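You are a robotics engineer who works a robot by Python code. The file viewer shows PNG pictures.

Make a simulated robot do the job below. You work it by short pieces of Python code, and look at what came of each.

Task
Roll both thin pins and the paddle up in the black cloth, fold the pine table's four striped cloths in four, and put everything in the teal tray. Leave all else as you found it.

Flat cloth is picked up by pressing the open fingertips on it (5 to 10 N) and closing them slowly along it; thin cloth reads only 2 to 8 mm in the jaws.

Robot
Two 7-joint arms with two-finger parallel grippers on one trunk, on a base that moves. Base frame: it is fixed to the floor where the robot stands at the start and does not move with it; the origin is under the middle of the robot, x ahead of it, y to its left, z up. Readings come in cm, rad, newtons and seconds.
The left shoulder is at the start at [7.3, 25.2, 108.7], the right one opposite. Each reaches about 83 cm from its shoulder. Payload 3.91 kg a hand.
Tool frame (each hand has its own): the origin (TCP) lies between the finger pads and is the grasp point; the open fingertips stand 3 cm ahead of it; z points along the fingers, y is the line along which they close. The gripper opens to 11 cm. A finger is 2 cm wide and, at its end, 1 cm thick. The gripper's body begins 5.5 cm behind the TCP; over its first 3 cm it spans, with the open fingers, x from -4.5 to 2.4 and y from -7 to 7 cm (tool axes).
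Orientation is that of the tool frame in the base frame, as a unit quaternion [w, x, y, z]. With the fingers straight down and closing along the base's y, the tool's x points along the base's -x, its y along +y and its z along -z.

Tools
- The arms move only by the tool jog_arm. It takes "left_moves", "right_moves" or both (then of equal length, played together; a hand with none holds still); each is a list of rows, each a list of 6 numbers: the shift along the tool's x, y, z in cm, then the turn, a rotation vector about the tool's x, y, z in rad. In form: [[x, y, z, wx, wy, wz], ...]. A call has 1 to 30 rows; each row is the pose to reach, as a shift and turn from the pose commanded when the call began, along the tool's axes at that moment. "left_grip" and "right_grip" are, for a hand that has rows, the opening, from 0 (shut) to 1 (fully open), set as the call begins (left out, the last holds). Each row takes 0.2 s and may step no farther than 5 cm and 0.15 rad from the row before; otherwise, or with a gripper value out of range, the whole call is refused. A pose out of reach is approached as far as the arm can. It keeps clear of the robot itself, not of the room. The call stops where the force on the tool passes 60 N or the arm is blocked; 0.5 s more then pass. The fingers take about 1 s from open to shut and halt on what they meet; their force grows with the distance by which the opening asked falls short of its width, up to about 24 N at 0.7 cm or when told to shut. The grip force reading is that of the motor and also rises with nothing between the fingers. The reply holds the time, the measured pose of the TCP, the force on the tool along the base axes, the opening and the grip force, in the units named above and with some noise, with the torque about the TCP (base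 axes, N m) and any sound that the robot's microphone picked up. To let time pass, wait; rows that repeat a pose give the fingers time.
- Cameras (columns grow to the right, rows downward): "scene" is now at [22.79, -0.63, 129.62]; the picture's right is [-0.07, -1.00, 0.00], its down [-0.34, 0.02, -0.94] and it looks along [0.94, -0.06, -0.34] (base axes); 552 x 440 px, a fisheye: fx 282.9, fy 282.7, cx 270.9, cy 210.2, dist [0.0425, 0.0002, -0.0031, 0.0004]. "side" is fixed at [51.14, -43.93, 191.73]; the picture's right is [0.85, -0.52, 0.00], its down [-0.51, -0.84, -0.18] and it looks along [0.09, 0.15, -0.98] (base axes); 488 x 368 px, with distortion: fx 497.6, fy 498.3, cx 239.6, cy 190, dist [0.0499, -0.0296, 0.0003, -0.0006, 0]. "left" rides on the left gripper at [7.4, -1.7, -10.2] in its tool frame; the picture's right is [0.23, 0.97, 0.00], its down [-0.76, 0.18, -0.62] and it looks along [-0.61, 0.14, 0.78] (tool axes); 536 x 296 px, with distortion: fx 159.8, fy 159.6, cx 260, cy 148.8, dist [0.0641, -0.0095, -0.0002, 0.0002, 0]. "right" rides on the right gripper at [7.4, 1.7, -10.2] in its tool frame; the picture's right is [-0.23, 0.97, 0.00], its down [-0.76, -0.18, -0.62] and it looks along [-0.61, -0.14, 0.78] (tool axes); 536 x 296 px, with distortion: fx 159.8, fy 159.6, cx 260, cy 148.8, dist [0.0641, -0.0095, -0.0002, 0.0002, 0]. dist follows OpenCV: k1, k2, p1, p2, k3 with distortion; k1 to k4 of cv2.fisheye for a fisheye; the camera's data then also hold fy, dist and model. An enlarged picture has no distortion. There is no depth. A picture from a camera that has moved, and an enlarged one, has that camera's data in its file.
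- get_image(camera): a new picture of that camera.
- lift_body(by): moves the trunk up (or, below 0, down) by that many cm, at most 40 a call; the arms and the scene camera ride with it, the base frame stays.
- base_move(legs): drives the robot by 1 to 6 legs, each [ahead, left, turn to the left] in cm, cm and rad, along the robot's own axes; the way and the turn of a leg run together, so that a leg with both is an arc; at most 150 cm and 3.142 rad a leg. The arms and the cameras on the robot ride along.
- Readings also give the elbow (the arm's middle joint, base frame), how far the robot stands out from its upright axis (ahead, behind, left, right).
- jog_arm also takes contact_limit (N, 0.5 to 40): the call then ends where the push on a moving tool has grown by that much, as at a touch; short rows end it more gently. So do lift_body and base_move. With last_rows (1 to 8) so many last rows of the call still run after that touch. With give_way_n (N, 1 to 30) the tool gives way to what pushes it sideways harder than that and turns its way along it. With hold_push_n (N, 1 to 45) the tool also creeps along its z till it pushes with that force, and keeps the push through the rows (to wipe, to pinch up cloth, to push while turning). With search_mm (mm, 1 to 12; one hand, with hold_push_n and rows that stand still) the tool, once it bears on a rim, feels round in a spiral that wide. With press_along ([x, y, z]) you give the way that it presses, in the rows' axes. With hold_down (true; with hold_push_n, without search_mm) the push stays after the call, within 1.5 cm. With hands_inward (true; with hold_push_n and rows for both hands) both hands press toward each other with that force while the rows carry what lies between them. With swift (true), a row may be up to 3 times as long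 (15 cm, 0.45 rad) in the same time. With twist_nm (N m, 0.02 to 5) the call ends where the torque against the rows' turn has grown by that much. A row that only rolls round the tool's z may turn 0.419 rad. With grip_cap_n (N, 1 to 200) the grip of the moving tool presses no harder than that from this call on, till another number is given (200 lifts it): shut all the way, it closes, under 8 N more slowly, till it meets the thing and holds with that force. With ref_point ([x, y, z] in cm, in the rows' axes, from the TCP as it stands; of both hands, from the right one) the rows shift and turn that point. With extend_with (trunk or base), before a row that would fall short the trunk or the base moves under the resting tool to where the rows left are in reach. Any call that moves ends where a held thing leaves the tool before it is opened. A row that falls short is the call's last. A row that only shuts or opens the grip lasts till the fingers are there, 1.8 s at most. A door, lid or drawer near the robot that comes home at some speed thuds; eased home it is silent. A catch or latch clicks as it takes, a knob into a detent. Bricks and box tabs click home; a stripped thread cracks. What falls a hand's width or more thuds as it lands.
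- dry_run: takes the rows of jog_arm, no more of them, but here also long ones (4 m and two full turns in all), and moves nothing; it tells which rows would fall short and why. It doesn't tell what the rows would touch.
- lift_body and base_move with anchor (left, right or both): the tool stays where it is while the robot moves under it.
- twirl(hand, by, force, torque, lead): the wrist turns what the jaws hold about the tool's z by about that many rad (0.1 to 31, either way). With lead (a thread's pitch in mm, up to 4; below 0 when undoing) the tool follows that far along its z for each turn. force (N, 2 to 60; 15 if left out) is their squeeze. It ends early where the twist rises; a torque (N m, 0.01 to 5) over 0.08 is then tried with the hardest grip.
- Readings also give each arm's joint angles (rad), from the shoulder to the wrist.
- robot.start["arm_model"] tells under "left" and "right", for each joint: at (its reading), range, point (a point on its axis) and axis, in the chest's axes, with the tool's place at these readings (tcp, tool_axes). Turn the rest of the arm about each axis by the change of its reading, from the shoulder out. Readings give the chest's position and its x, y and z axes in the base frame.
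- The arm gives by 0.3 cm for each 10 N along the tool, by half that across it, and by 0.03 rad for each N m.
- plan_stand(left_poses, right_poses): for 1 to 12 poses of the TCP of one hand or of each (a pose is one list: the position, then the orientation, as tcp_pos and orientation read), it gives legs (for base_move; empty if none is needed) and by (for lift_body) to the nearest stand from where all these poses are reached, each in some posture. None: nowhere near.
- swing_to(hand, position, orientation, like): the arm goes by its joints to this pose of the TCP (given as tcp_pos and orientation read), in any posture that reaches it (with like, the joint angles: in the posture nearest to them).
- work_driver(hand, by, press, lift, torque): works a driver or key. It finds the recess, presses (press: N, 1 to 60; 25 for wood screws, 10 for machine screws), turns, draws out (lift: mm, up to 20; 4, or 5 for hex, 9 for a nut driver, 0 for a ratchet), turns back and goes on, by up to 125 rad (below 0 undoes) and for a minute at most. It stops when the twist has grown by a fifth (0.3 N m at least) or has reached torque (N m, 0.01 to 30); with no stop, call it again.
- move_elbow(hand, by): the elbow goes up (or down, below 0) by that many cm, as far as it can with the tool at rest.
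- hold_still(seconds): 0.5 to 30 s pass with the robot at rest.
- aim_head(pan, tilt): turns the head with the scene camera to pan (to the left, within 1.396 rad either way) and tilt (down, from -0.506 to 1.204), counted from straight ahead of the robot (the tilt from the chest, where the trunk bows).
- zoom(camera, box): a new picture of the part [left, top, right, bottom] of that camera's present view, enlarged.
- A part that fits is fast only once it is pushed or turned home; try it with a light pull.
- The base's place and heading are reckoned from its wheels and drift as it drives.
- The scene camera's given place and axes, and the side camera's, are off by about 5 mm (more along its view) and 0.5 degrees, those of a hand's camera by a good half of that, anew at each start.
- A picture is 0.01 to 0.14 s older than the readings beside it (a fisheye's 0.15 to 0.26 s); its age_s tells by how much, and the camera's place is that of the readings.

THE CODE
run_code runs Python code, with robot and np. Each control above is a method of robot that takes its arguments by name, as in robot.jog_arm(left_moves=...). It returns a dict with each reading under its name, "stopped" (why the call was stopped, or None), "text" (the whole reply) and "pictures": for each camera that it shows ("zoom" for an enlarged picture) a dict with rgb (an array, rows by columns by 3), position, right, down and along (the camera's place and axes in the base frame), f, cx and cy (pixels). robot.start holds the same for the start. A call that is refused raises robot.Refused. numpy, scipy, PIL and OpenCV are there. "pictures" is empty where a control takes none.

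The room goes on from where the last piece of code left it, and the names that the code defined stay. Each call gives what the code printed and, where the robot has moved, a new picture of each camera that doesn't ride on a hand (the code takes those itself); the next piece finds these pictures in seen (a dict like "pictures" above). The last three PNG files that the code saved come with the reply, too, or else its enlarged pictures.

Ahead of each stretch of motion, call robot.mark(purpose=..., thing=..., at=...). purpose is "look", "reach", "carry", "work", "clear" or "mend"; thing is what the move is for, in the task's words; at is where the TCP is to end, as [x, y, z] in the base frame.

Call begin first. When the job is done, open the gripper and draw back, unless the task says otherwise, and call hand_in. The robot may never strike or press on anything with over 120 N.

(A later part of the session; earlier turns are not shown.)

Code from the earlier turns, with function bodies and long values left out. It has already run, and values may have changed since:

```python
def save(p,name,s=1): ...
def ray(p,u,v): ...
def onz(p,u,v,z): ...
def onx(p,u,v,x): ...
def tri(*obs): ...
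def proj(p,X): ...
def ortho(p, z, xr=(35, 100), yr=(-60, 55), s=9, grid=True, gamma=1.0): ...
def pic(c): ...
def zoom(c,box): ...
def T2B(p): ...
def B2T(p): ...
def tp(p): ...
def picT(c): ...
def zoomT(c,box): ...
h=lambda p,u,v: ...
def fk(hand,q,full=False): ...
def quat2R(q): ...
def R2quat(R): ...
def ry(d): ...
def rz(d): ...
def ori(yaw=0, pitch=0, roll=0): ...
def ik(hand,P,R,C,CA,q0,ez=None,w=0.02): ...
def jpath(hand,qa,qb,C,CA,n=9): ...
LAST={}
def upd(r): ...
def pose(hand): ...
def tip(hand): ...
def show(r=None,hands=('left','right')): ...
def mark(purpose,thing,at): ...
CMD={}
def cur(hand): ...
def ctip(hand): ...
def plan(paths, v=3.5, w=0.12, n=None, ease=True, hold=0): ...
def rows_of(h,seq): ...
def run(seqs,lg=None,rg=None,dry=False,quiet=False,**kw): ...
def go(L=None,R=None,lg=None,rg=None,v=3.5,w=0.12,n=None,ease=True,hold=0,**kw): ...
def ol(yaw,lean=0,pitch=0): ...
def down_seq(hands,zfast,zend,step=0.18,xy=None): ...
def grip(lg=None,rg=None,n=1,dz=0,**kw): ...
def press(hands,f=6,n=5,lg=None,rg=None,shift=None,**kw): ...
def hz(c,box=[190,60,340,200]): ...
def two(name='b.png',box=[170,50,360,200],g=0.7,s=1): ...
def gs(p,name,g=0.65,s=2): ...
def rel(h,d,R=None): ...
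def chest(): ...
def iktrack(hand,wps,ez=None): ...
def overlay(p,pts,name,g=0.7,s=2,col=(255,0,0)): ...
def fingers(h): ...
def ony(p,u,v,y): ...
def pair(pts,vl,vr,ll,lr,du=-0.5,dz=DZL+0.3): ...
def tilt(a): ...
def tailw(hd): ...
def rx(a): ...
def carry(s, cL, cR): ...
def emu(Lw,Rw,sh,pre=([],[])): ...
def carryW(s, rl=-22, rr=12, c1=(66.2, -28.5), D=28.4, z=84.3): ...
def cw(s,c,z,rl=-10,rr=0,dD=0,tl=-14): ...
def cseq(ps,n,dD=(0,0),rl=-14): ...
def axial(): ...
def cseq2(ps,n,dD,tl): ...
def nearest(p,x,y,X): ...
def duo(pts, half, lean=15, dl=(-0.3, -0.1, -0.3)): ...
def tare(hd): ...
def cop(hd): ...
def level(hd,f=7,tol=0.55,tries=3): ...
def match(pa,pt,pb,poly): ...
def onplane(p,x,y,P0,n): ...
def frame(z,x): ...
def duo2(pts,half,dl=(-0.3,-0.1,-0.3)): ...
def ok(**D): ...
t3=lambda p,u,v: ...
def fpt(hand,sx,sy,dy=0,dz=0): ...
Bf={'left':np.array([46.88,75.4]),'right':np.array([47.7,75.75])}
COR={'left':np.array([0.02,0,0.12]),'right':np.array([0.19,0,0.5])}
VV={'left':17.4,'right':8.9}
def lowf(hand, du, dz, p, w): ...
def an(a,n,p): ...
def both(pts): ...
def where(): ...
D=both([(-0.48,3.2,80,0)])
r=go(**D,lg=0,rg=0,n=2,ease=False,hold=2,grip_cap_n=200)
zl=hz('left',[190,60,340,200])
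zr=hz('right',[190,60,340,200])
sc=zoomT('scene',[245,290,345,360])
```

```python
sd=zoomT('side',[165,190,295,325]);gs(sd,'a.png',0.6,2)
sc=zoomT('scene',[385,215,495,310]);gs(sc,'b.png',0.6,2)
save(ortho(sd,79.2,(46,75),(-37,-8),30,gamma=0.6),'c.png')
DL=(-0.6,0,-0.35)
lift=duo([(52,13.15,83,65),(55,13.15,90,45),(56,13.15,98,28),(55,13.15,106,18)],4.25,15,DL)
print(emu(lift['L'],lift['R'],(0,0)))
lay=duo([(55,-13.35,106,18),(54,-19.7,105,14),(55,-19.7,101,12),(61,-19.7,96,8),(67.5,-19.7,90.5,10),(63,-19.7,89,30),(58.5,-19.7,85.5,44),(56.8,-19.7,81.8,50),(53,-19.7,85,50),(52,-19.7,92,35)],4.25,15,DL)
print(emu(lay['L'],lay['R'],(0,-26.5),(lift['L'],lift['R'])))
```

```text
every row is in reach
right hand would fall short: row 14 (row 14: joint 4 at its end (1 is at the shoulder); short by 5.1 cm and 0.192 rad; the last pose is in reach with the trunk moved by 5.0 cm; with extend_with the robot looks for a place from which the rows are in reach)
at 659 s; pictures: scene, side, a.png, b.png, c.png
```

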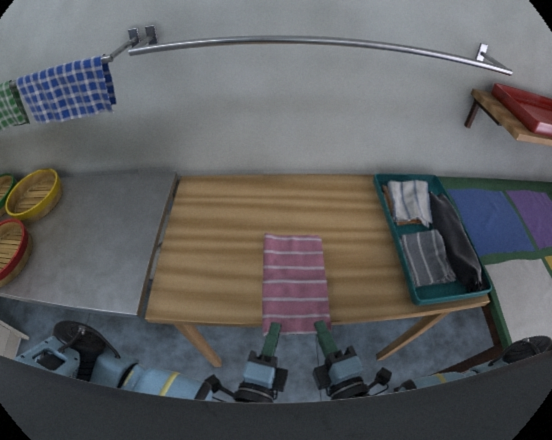

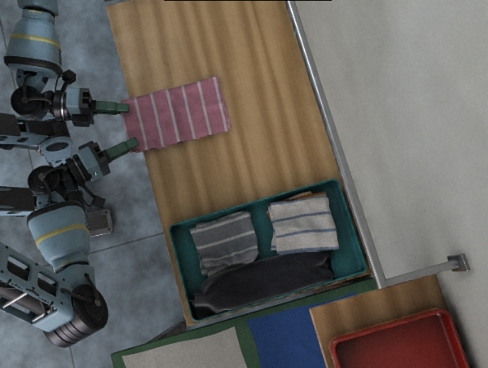

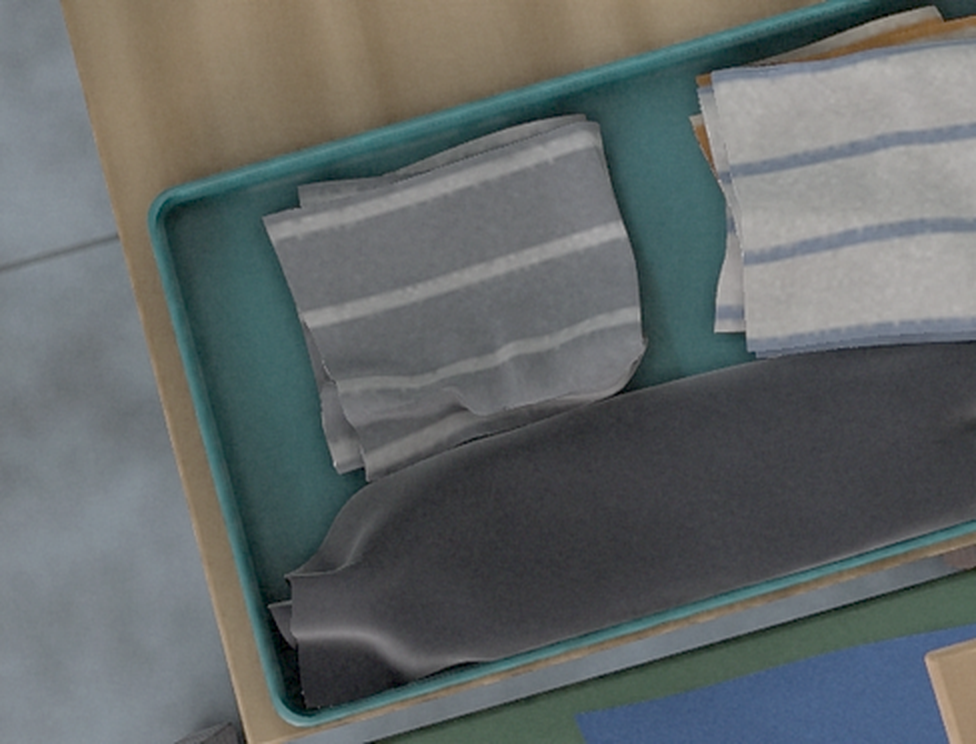

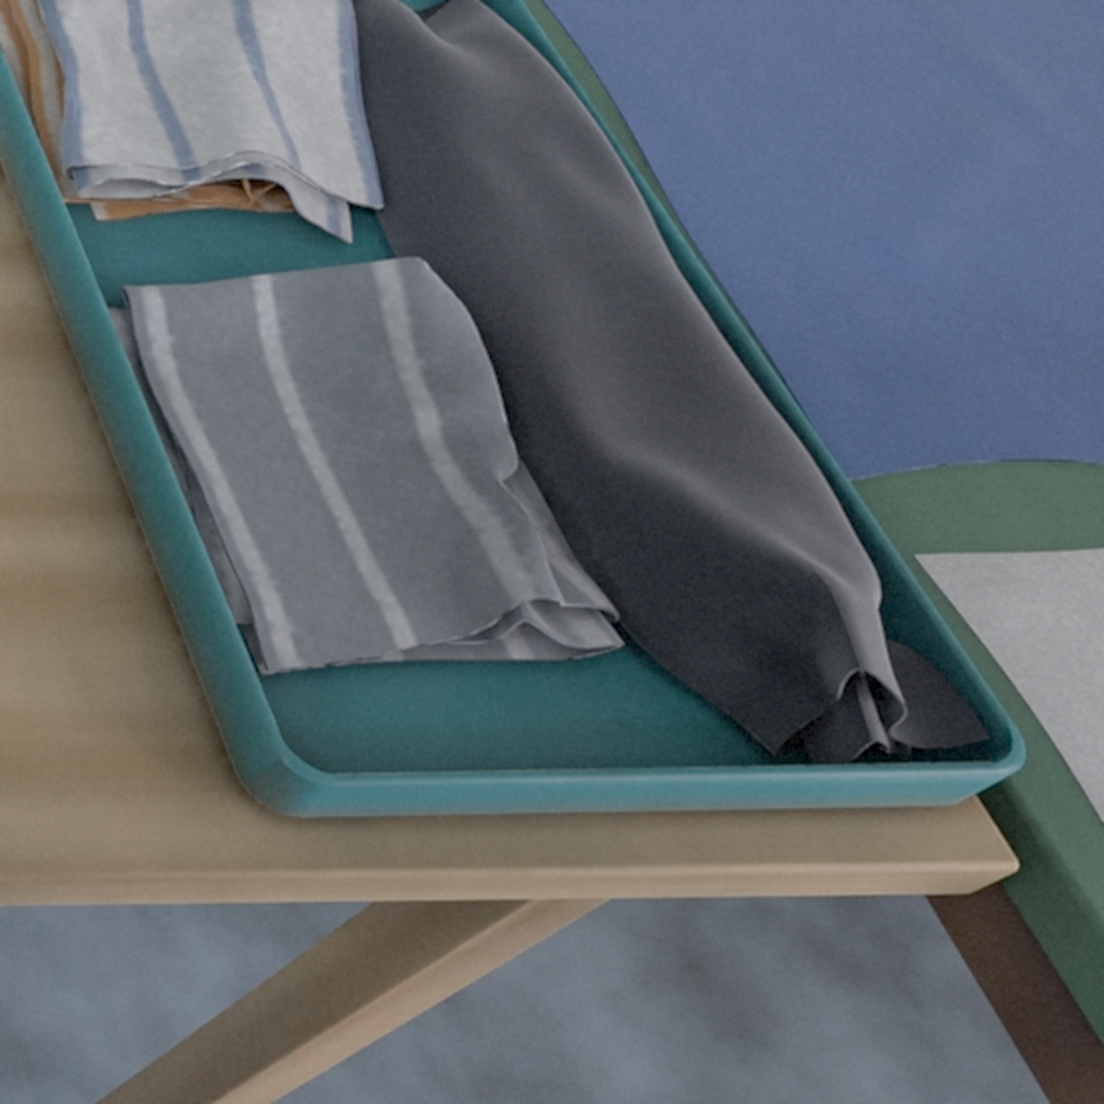

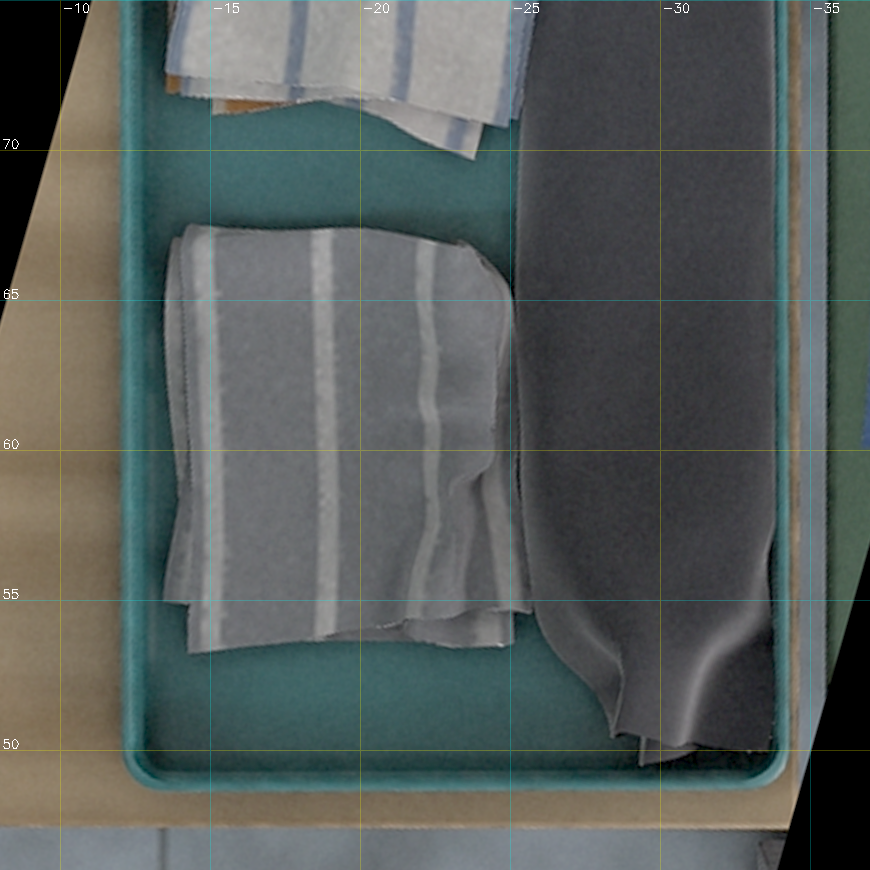

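```python
mark('carry','pink striped cloth',[55,13.15,106])
r=go(**lift,v=2.8)
sc=zoomT('scene',[225,150,365,330]);gs(sc,'a.png',0.7,1.5)
a=picT('left');b=picT('right')
save((255*(np.vstack([a['rgb'],b['rgb']])/255.)**0.7).astype(np.uint8),'b.png',2)
```

```text
t 661.9 stopped: None
left tip [ 54.18  17.32 105.67] z [ 0.3  -0.26 -0.92] y [ 0.95 -0.    0.32] F [ 0.1 -0.9  0.5] w 0.27 g 24.2 el [ 49.  51. 113.] q [ 1.89  0.31 -1.13  2.04  1.31 -1.74  0.01]
right tip [ 54.8    8.83 105.59] z [ 0.3   0.26 -0.92] y [-0.95 -0.   -0.31] F [ 1.   0.5 -0.9] w 0.27 g 23.9 el [ 45. -25. 113.] q [ 1.84  0.64 -1.04  2.19  1.42 -1.71 -0.15]
>> ["left joints allow a turn about the tool's z of: [2.967, -2.967]", "right joints allow a turn about the tool's z of: [3.142, -2.793]"]
at 663 s; pictures: scene, side, a.png, b.png
```

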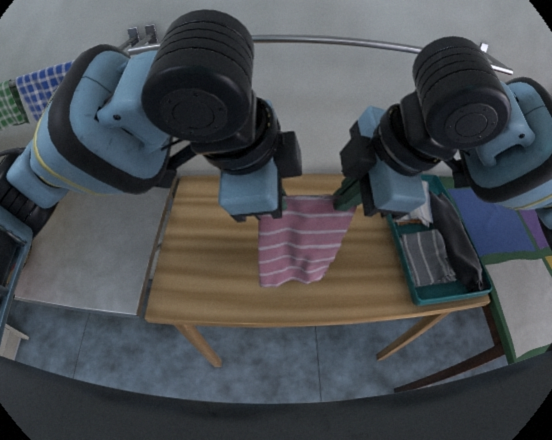

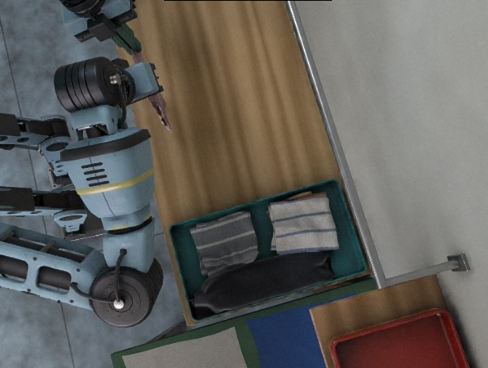

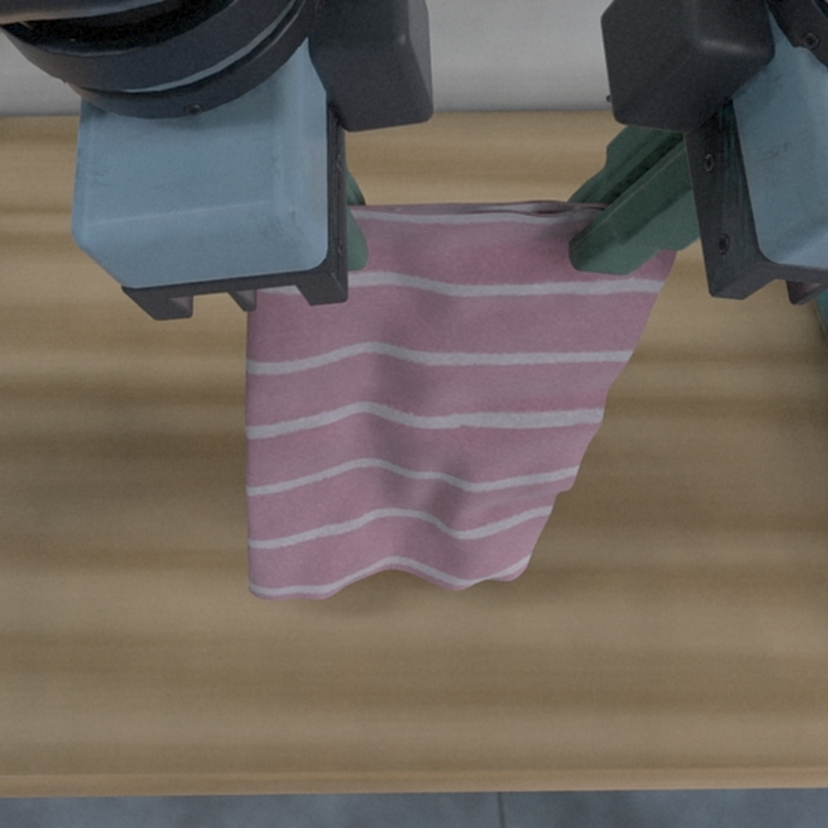

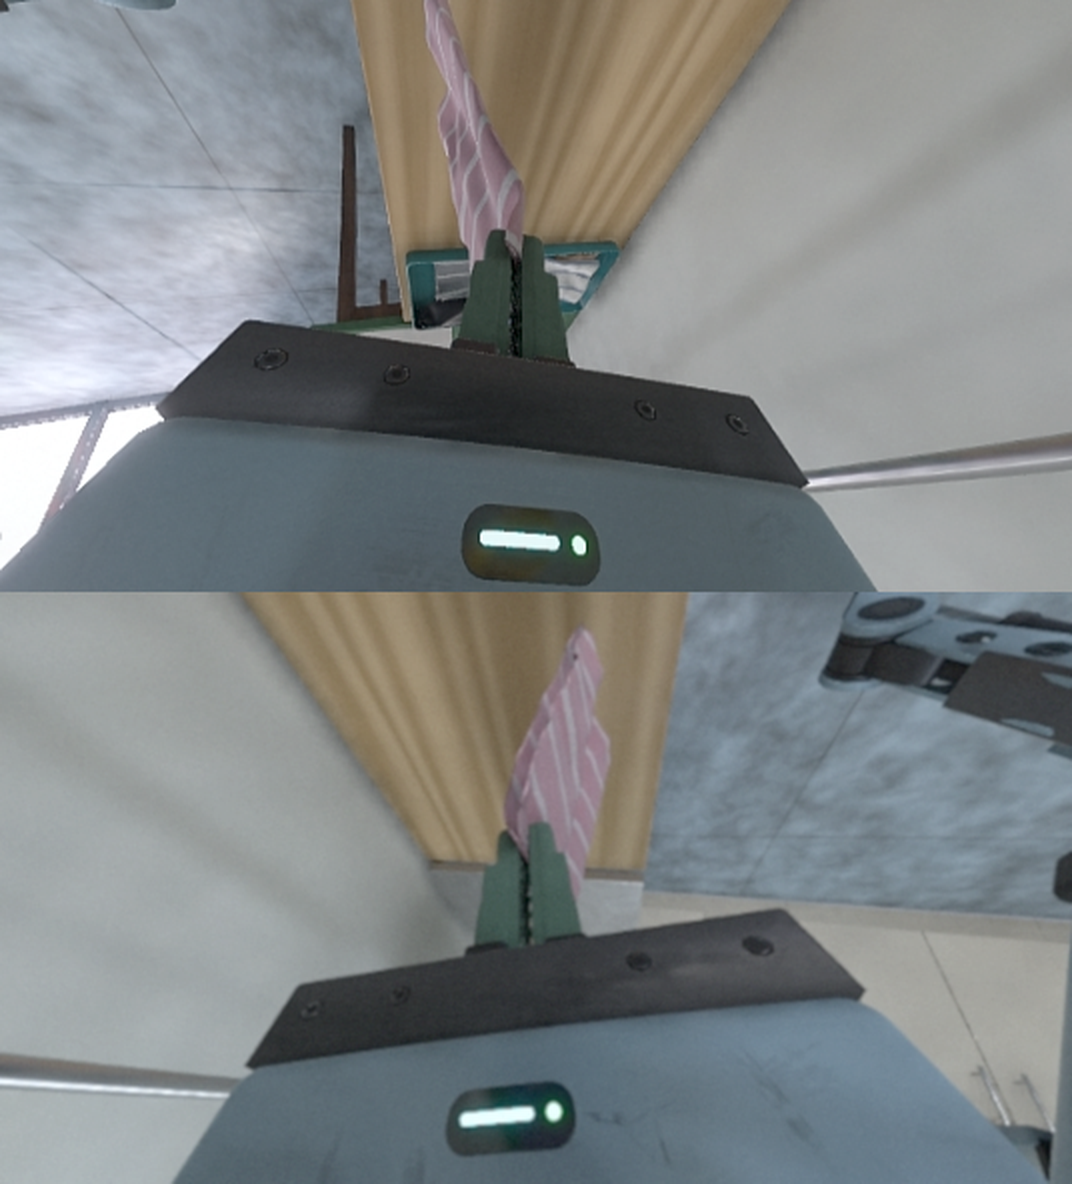

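```python
X,e=tri((sc,521/1.5,577/1.5),(b,583/2,38/2));print(X,e)
if X[2]>81.6:
    mark('carry','pink striped cloth',[54.5,-19.7,105.5])
    r=upd(robot.base_move(legs=[[0,-26.5,0]]));CMD.clear();show(r)
    dv=(tip('left')[1]-tip('right')[1]);du=tip('left')[0]-tip('right')[0];print(dv,du)
    D=duo([(54.5,-19.7,106,15)],4.25,15,DL)
    r=go(**D,v=2.0)
    sc=zoomT('scene',[255,150,395,330]);gs(sc,'a.png',0.7,2)
    a=picT('left');b=picT('right')
    save((255*(np.vstack([a['rgb'],b['rgb']])/255.)**0.7).astype(np.uint8),'b.png',2)
```

```text
[54.94  8.47 82.4 ] [0.38, 0.38]
t 665.9 stopped: None
left tip [ 54.18  -8.55 105.65] z [ 0.31 -0.25 -0.92] y [ 0.95 -0.    0.32] F [ 0.  -0.8  0.3] w 0.27 g 24.3 el [ 49.  25. 113.] q [ 1.89  0.31 -1.13  2.04  1.31 -1.75  0.01]
right tip [ 54.86 -17.04 105.53] z [ 0.3   0.26 -0.92] y [-0.95 -0.   -0.31] F [ 1.1  0.6 -0.7] w 0.27 g 24.8 el [ 45. -50. 113.] q [ 1.84  0.64 -1.04  2.19  1.42 -1.71 -0.15]
8.48454572894705 -0.6854088514652048
t 667.7 stopped: None
left tip [ 53.94 -15.45 105.7 ] z [ 0.25 -0.26 -0.93] y [0.97 0.   0.26] F [ 0.  -0.5  0.3] w 0.27 g 23.9 el [ 50.  19. 114.] q [ 1.92  0.11 -1.17  1.84  1.3  -1.74  0.03]
right tip [ 54.51 -23.91 106.  ] z [ 0.25  0.26 -0.93] y [-0.97 -0.   -0.26] F [ 1.1  0.6 -0.7] w 0.27 g 24.3 el [ 41. -56. 112.] q [ 1.79  0.84 -0.94  2.2   1.55 -1.71 -0.3 ]
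>> ["left joints allow a turn about the tool's z of: [2.967, -2.967]", "right joints allow a turn about the tool's z of: [3.316, -2.618]"]
at 668 s; pictures: scene, side, a.png, b.png
```

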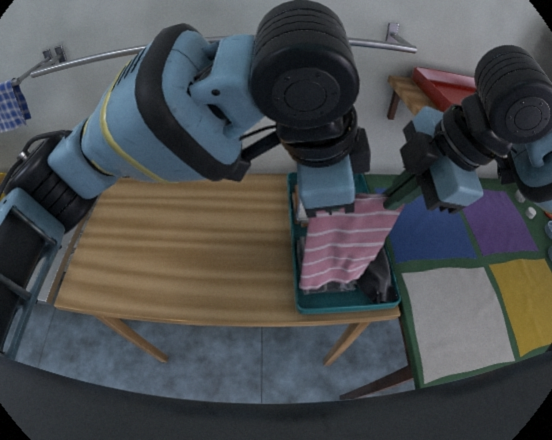

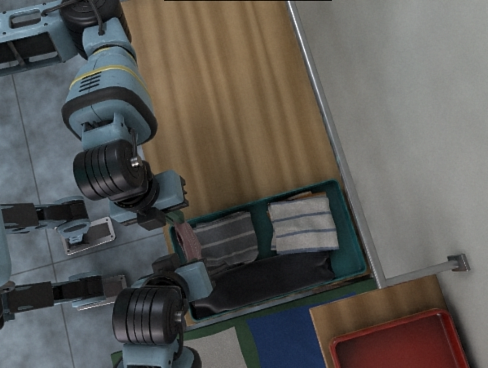

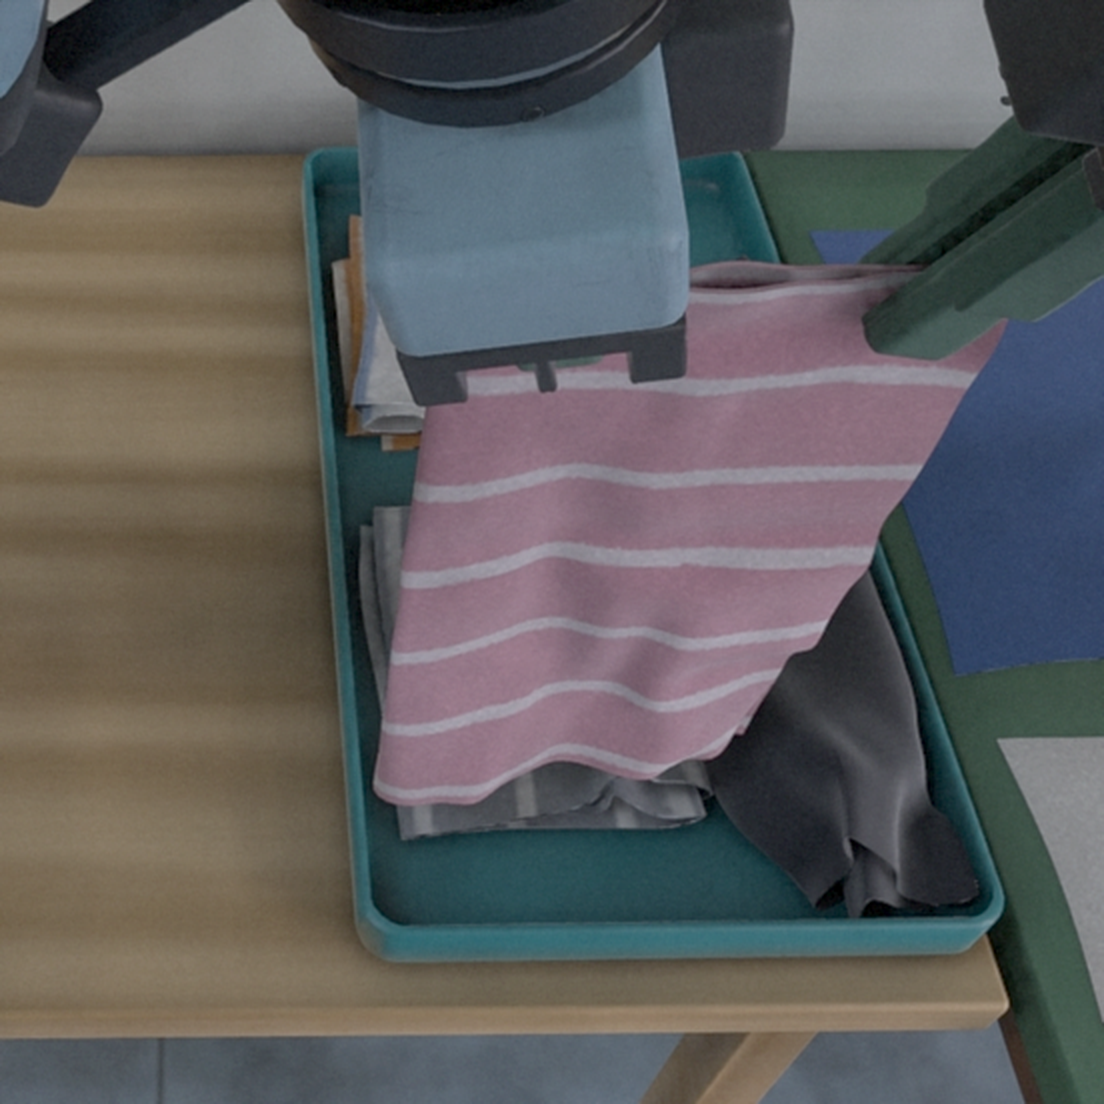

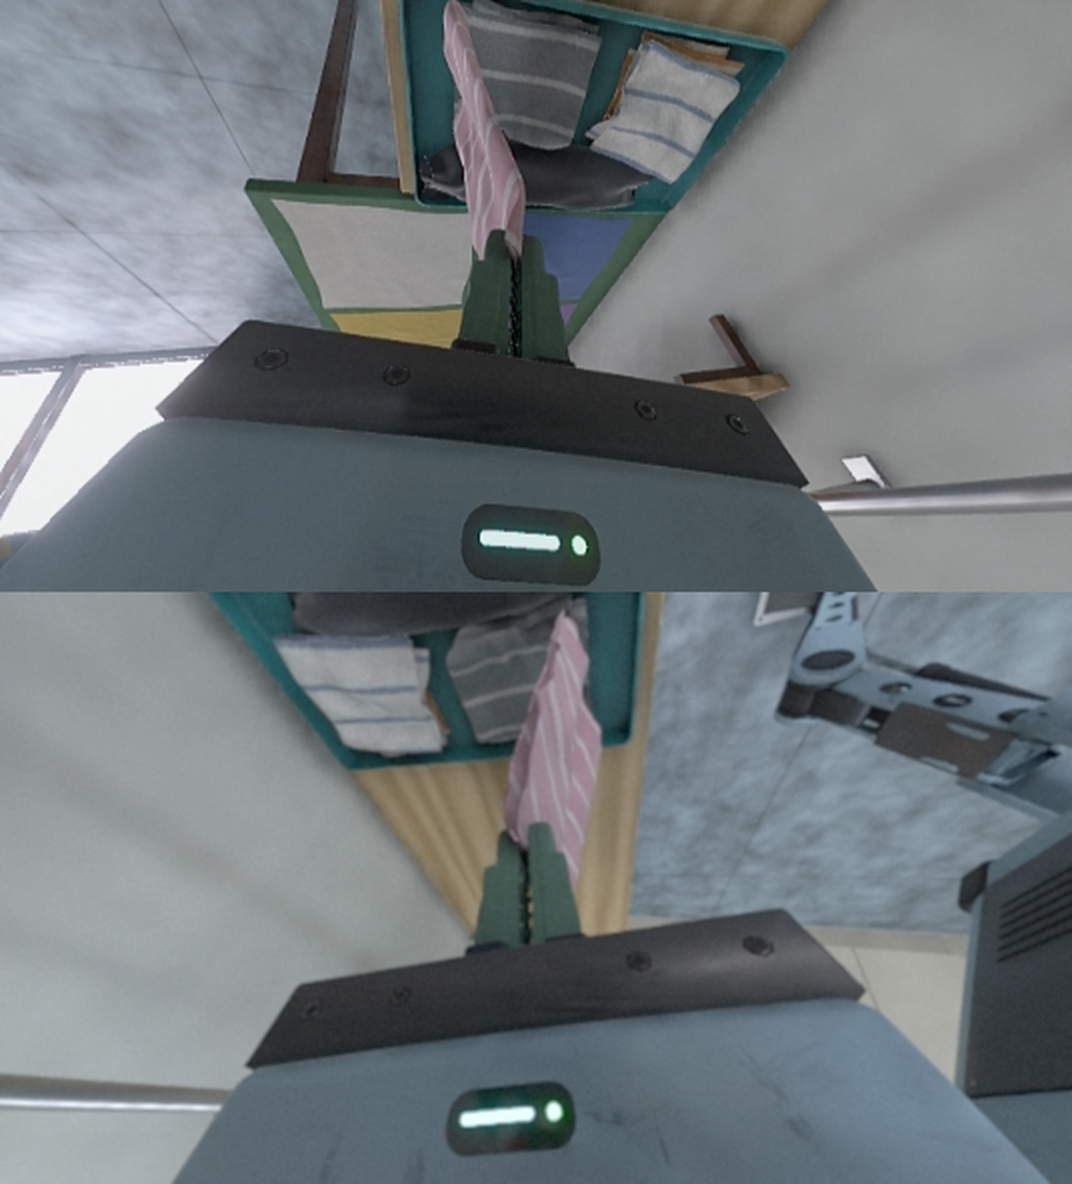

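```python
print('left bottom corner',tri(h(sc,375,790),h(a,452,0)))
print('right bottom corner',tri(h(sc,742,735),h(b,564,610-592)))
print('grey near-left corner',onz(sc,401/2,838/2,79.0),'grey near right',onz(sc,706/2,820/2,79.0))
print('rim left near/far',onz(sc,358/2,880/2,80.3),onz(sc,322/2,450/2,80.3),' near rim',onz(sc,650/2,925/2,80.3),'right rim',onz(sc,985/2,860/2,80.3))
print('L cam: grey far-left corner',onz(a,601/2,27/2,79.4),'tray near rim',onz(a,408/2,100/2,81),'left rim',onz(a,700/2,27/2,81))
print('R cam: grey far-left corner',onz(b,478/2,(743-592)/2,79.7),'near rim',onz(b,636/2,(680-592)/2,81.3),'left rim',onz(b,430/2,(764-592)/2,81.3))
save(ortho(sc,79.2,(46,75),(-37,-8),30,gamma=0.6),'c.png')
```

```text
left bottom corner (array([ 52.5 , -12.8 ,  84.24]), [0.07, 0.07])
right bottom corner (array([ 55.02, -25.7 ,  83.56]), [0.08, 0.08])
grey near-left corner [ 53.22 -14.26  79.  ] grey near right [ 53.94 -25.37  79.  ]
rim left near/far [ 51.11 -12.5   80.3 ] [ 69.84 -12.05  80.3 ]  near rim [ 49.58 -22.28  80.3 ] right rim [ 51.91 -34.34  80.3 ]
L cam: grey far-left corner [ 66.71 -13.38  79.4 ] tray near rim [ 48.96 -21.37  81.  ] left rim [ 75.75 -11.59  81.  ]
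R cam: grey far-left corner [ 67.74 -13.73  79.7 ] near rim [ 49.32 -18.94  81.3 ] left rim [ 74.72 -12.39  81.3 ]
at 668 s; pictures: c.png
```

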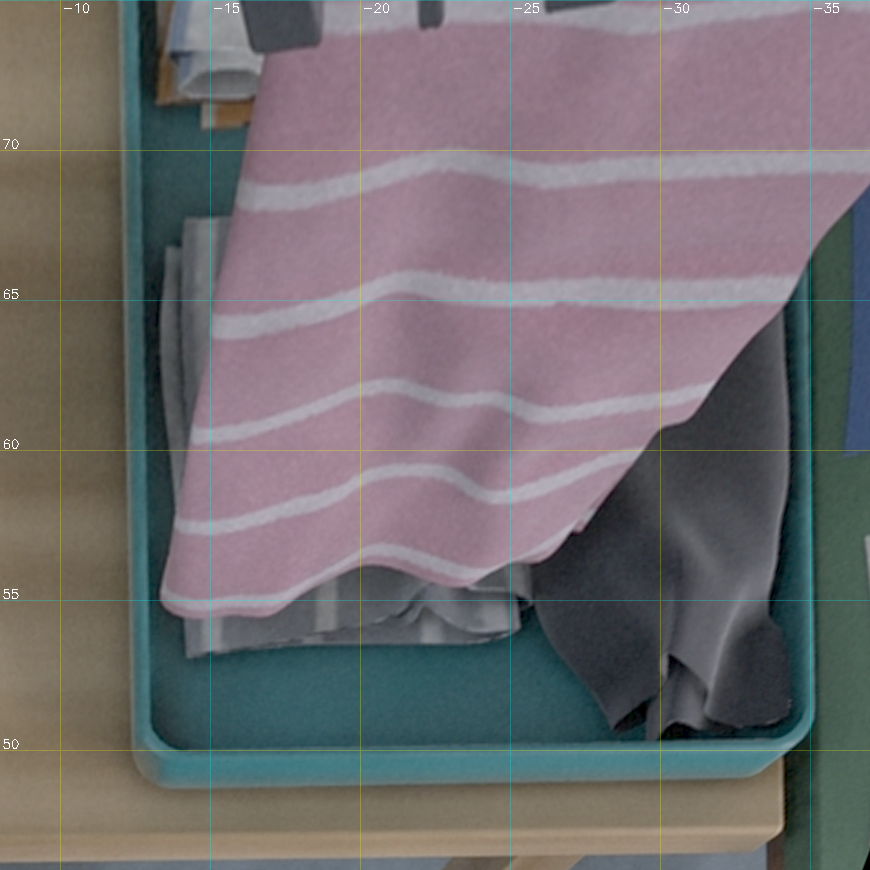

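```python
VC=-20.1
D=duo([(55.8,VC,103.6,13),(58.6,VC,101.3,11),(62,VC,97.7,10),(65,VC,94.3,11),(67.8,VC,91,14)],4.25,15,DL)
mark('work','pink striped cloth',[67.8,VC,91])
r=go(**D,v=1.6,dry=True)
if 'every row is in reach' in r['text']:
    r=go(**D,v=1.6)
    sc=zoomT('scene',[280,200,400,320]);gs(sc,'a.png',0.7,2)
    a=picT('left');b=picT('right')
    save((255*(np.vstack([a['rgb'],b['rgb']])/255.)**0.7).astype(np.uint8),'b.png',2)
    save(ortho(sc,79.5,(46,75),(-37,-8),30,gamma=0.6),'c.png')
```

```text
every row is in reach
t 671.5 stopped: None
left tip [ 67.24 -15.87  90.64] z [ 0.23 -0.26 -0.94] y [0.97 0.   0.24] F [-0.1 -0.7  0.5] w 0.27 g 24.0 el [ 49.  17. 107.] q [ 1.72  0.07 -1.31  1.35  1.11 -1.41 -0.4 ]
right tip [ 67.8  -24.33  90.96] z [ 0.23  0.26 -0.94] y [-0.97 -0.   -0.24] F [ 1.   0.5 -0.5] w 0.27 g 23.8 el [ 42. -52. 106.] q [ 1.59  0.7  -1.12  1.71  1.26 -1.43 -0.69]
>> ["left joints allow a turn about the tool's z of: [2.618, -3.84]", "right joints allow a turn about the tool's z of: [4.014, -2.269]"]
at 672 s; pictures: scene, side, a.png, b.png, c.png
```

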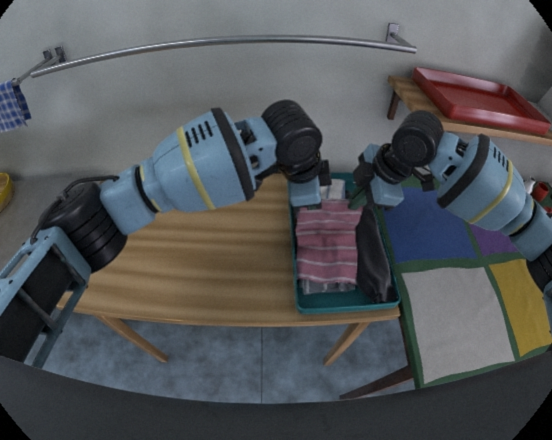

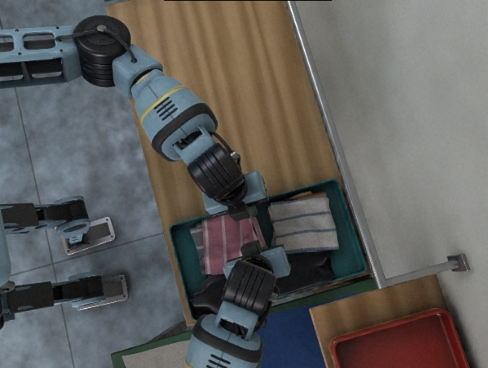

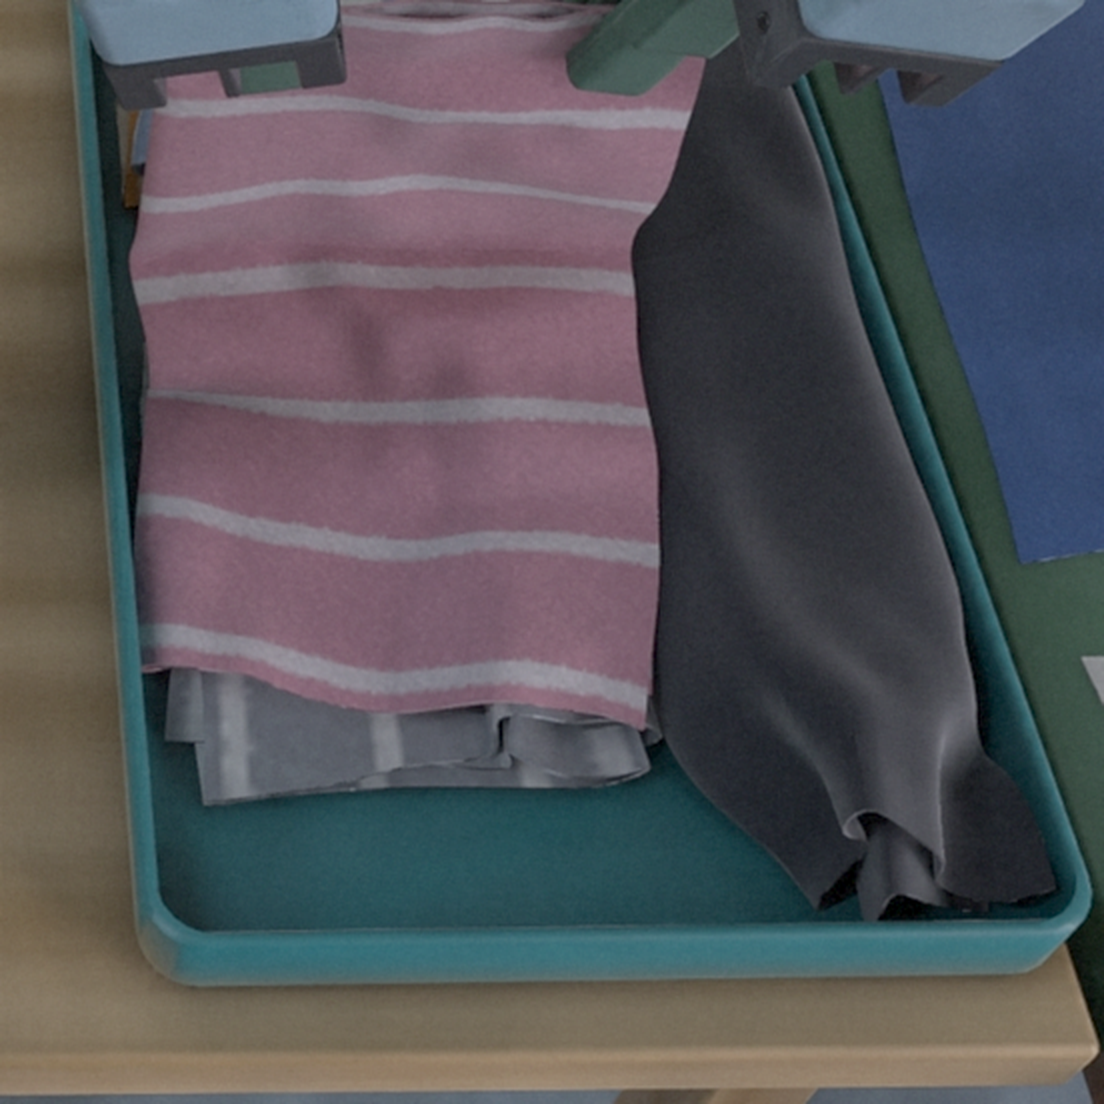

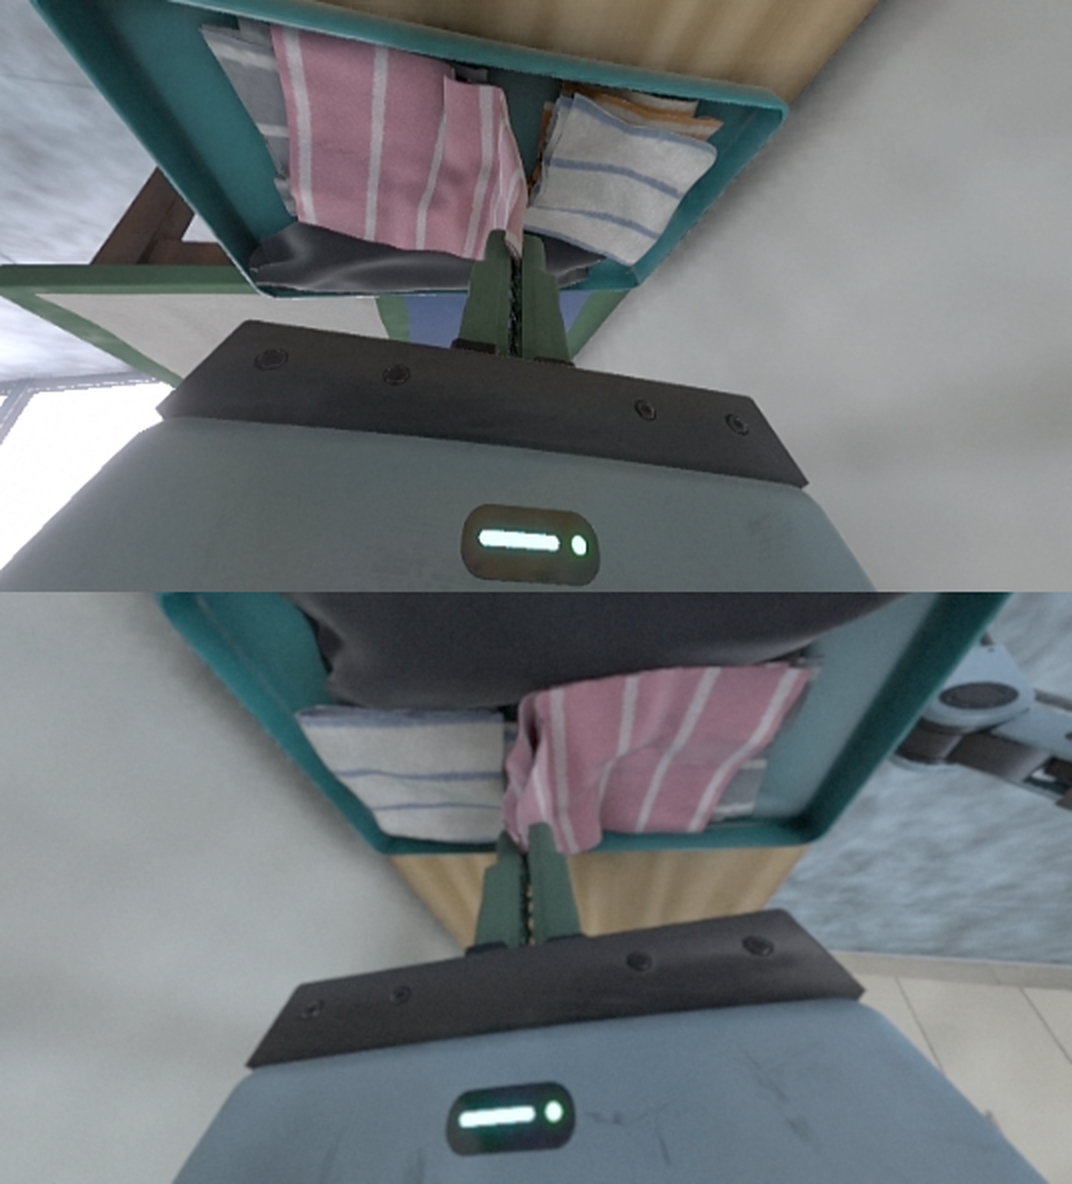

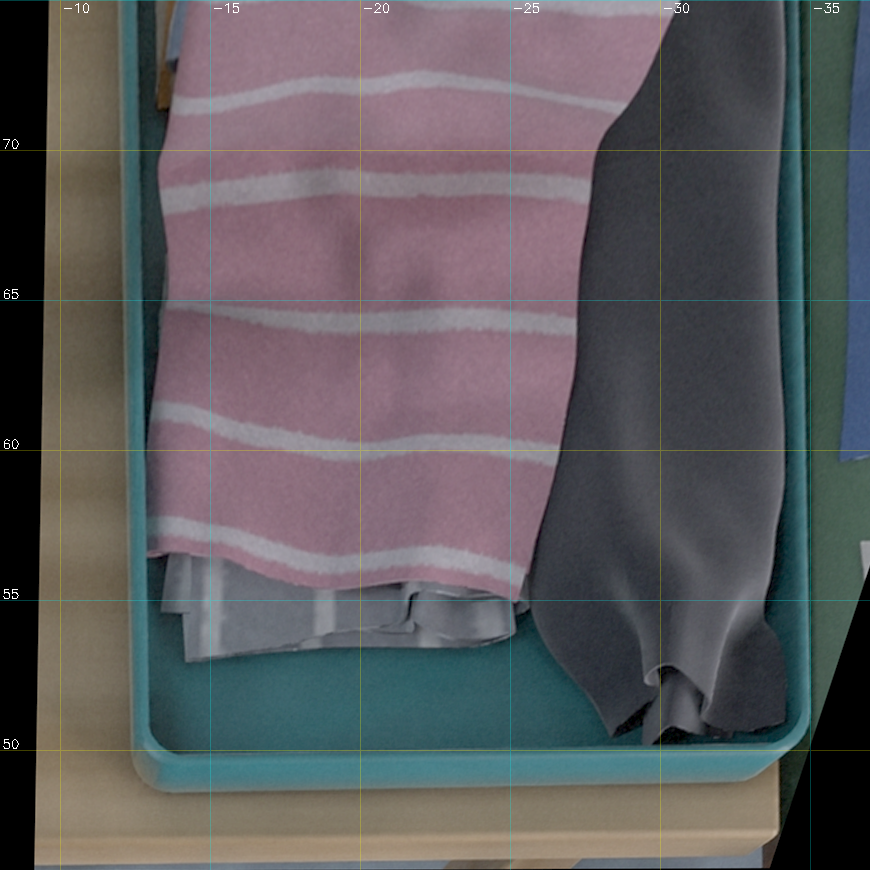

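```python
zl=hz('left',[115,0,285,135]);zr=hz('right',[245,15,415,140])
gs(zl,'a.png',0.7,3);gs(zr,'b.png',0.7,3)
sd=zoomT('side',[180,200,280,290]);gs(sd,'c.png',0.7,2)
print('near-left',tri(h(sc,143,672),h(b,703,832-592)))
print('near-right',tri(h(sc,644,725),h(b,812,668-592)))
print('mid stripe left',tri(h(sc,138,292),h(a,481,85)),'right',tri(h(sc,634,283),h(b,556,688-592)))
```

```text
near-left (array([ 56.44, -12.87,  79.65]), [0.09, 0.09])
near-right (array([ 54.54, -24.85,  80.61]), [0.04, 0.04])
mid stripe left (array([ 65.99, -12.98,  82.4 ]), [0.2, 0.2]) right (array([ 66.76, -26.7 ,  82.1 ]), [0.05, 0.05])
at 672 s; pictures: a.png, b.png, c.png
```

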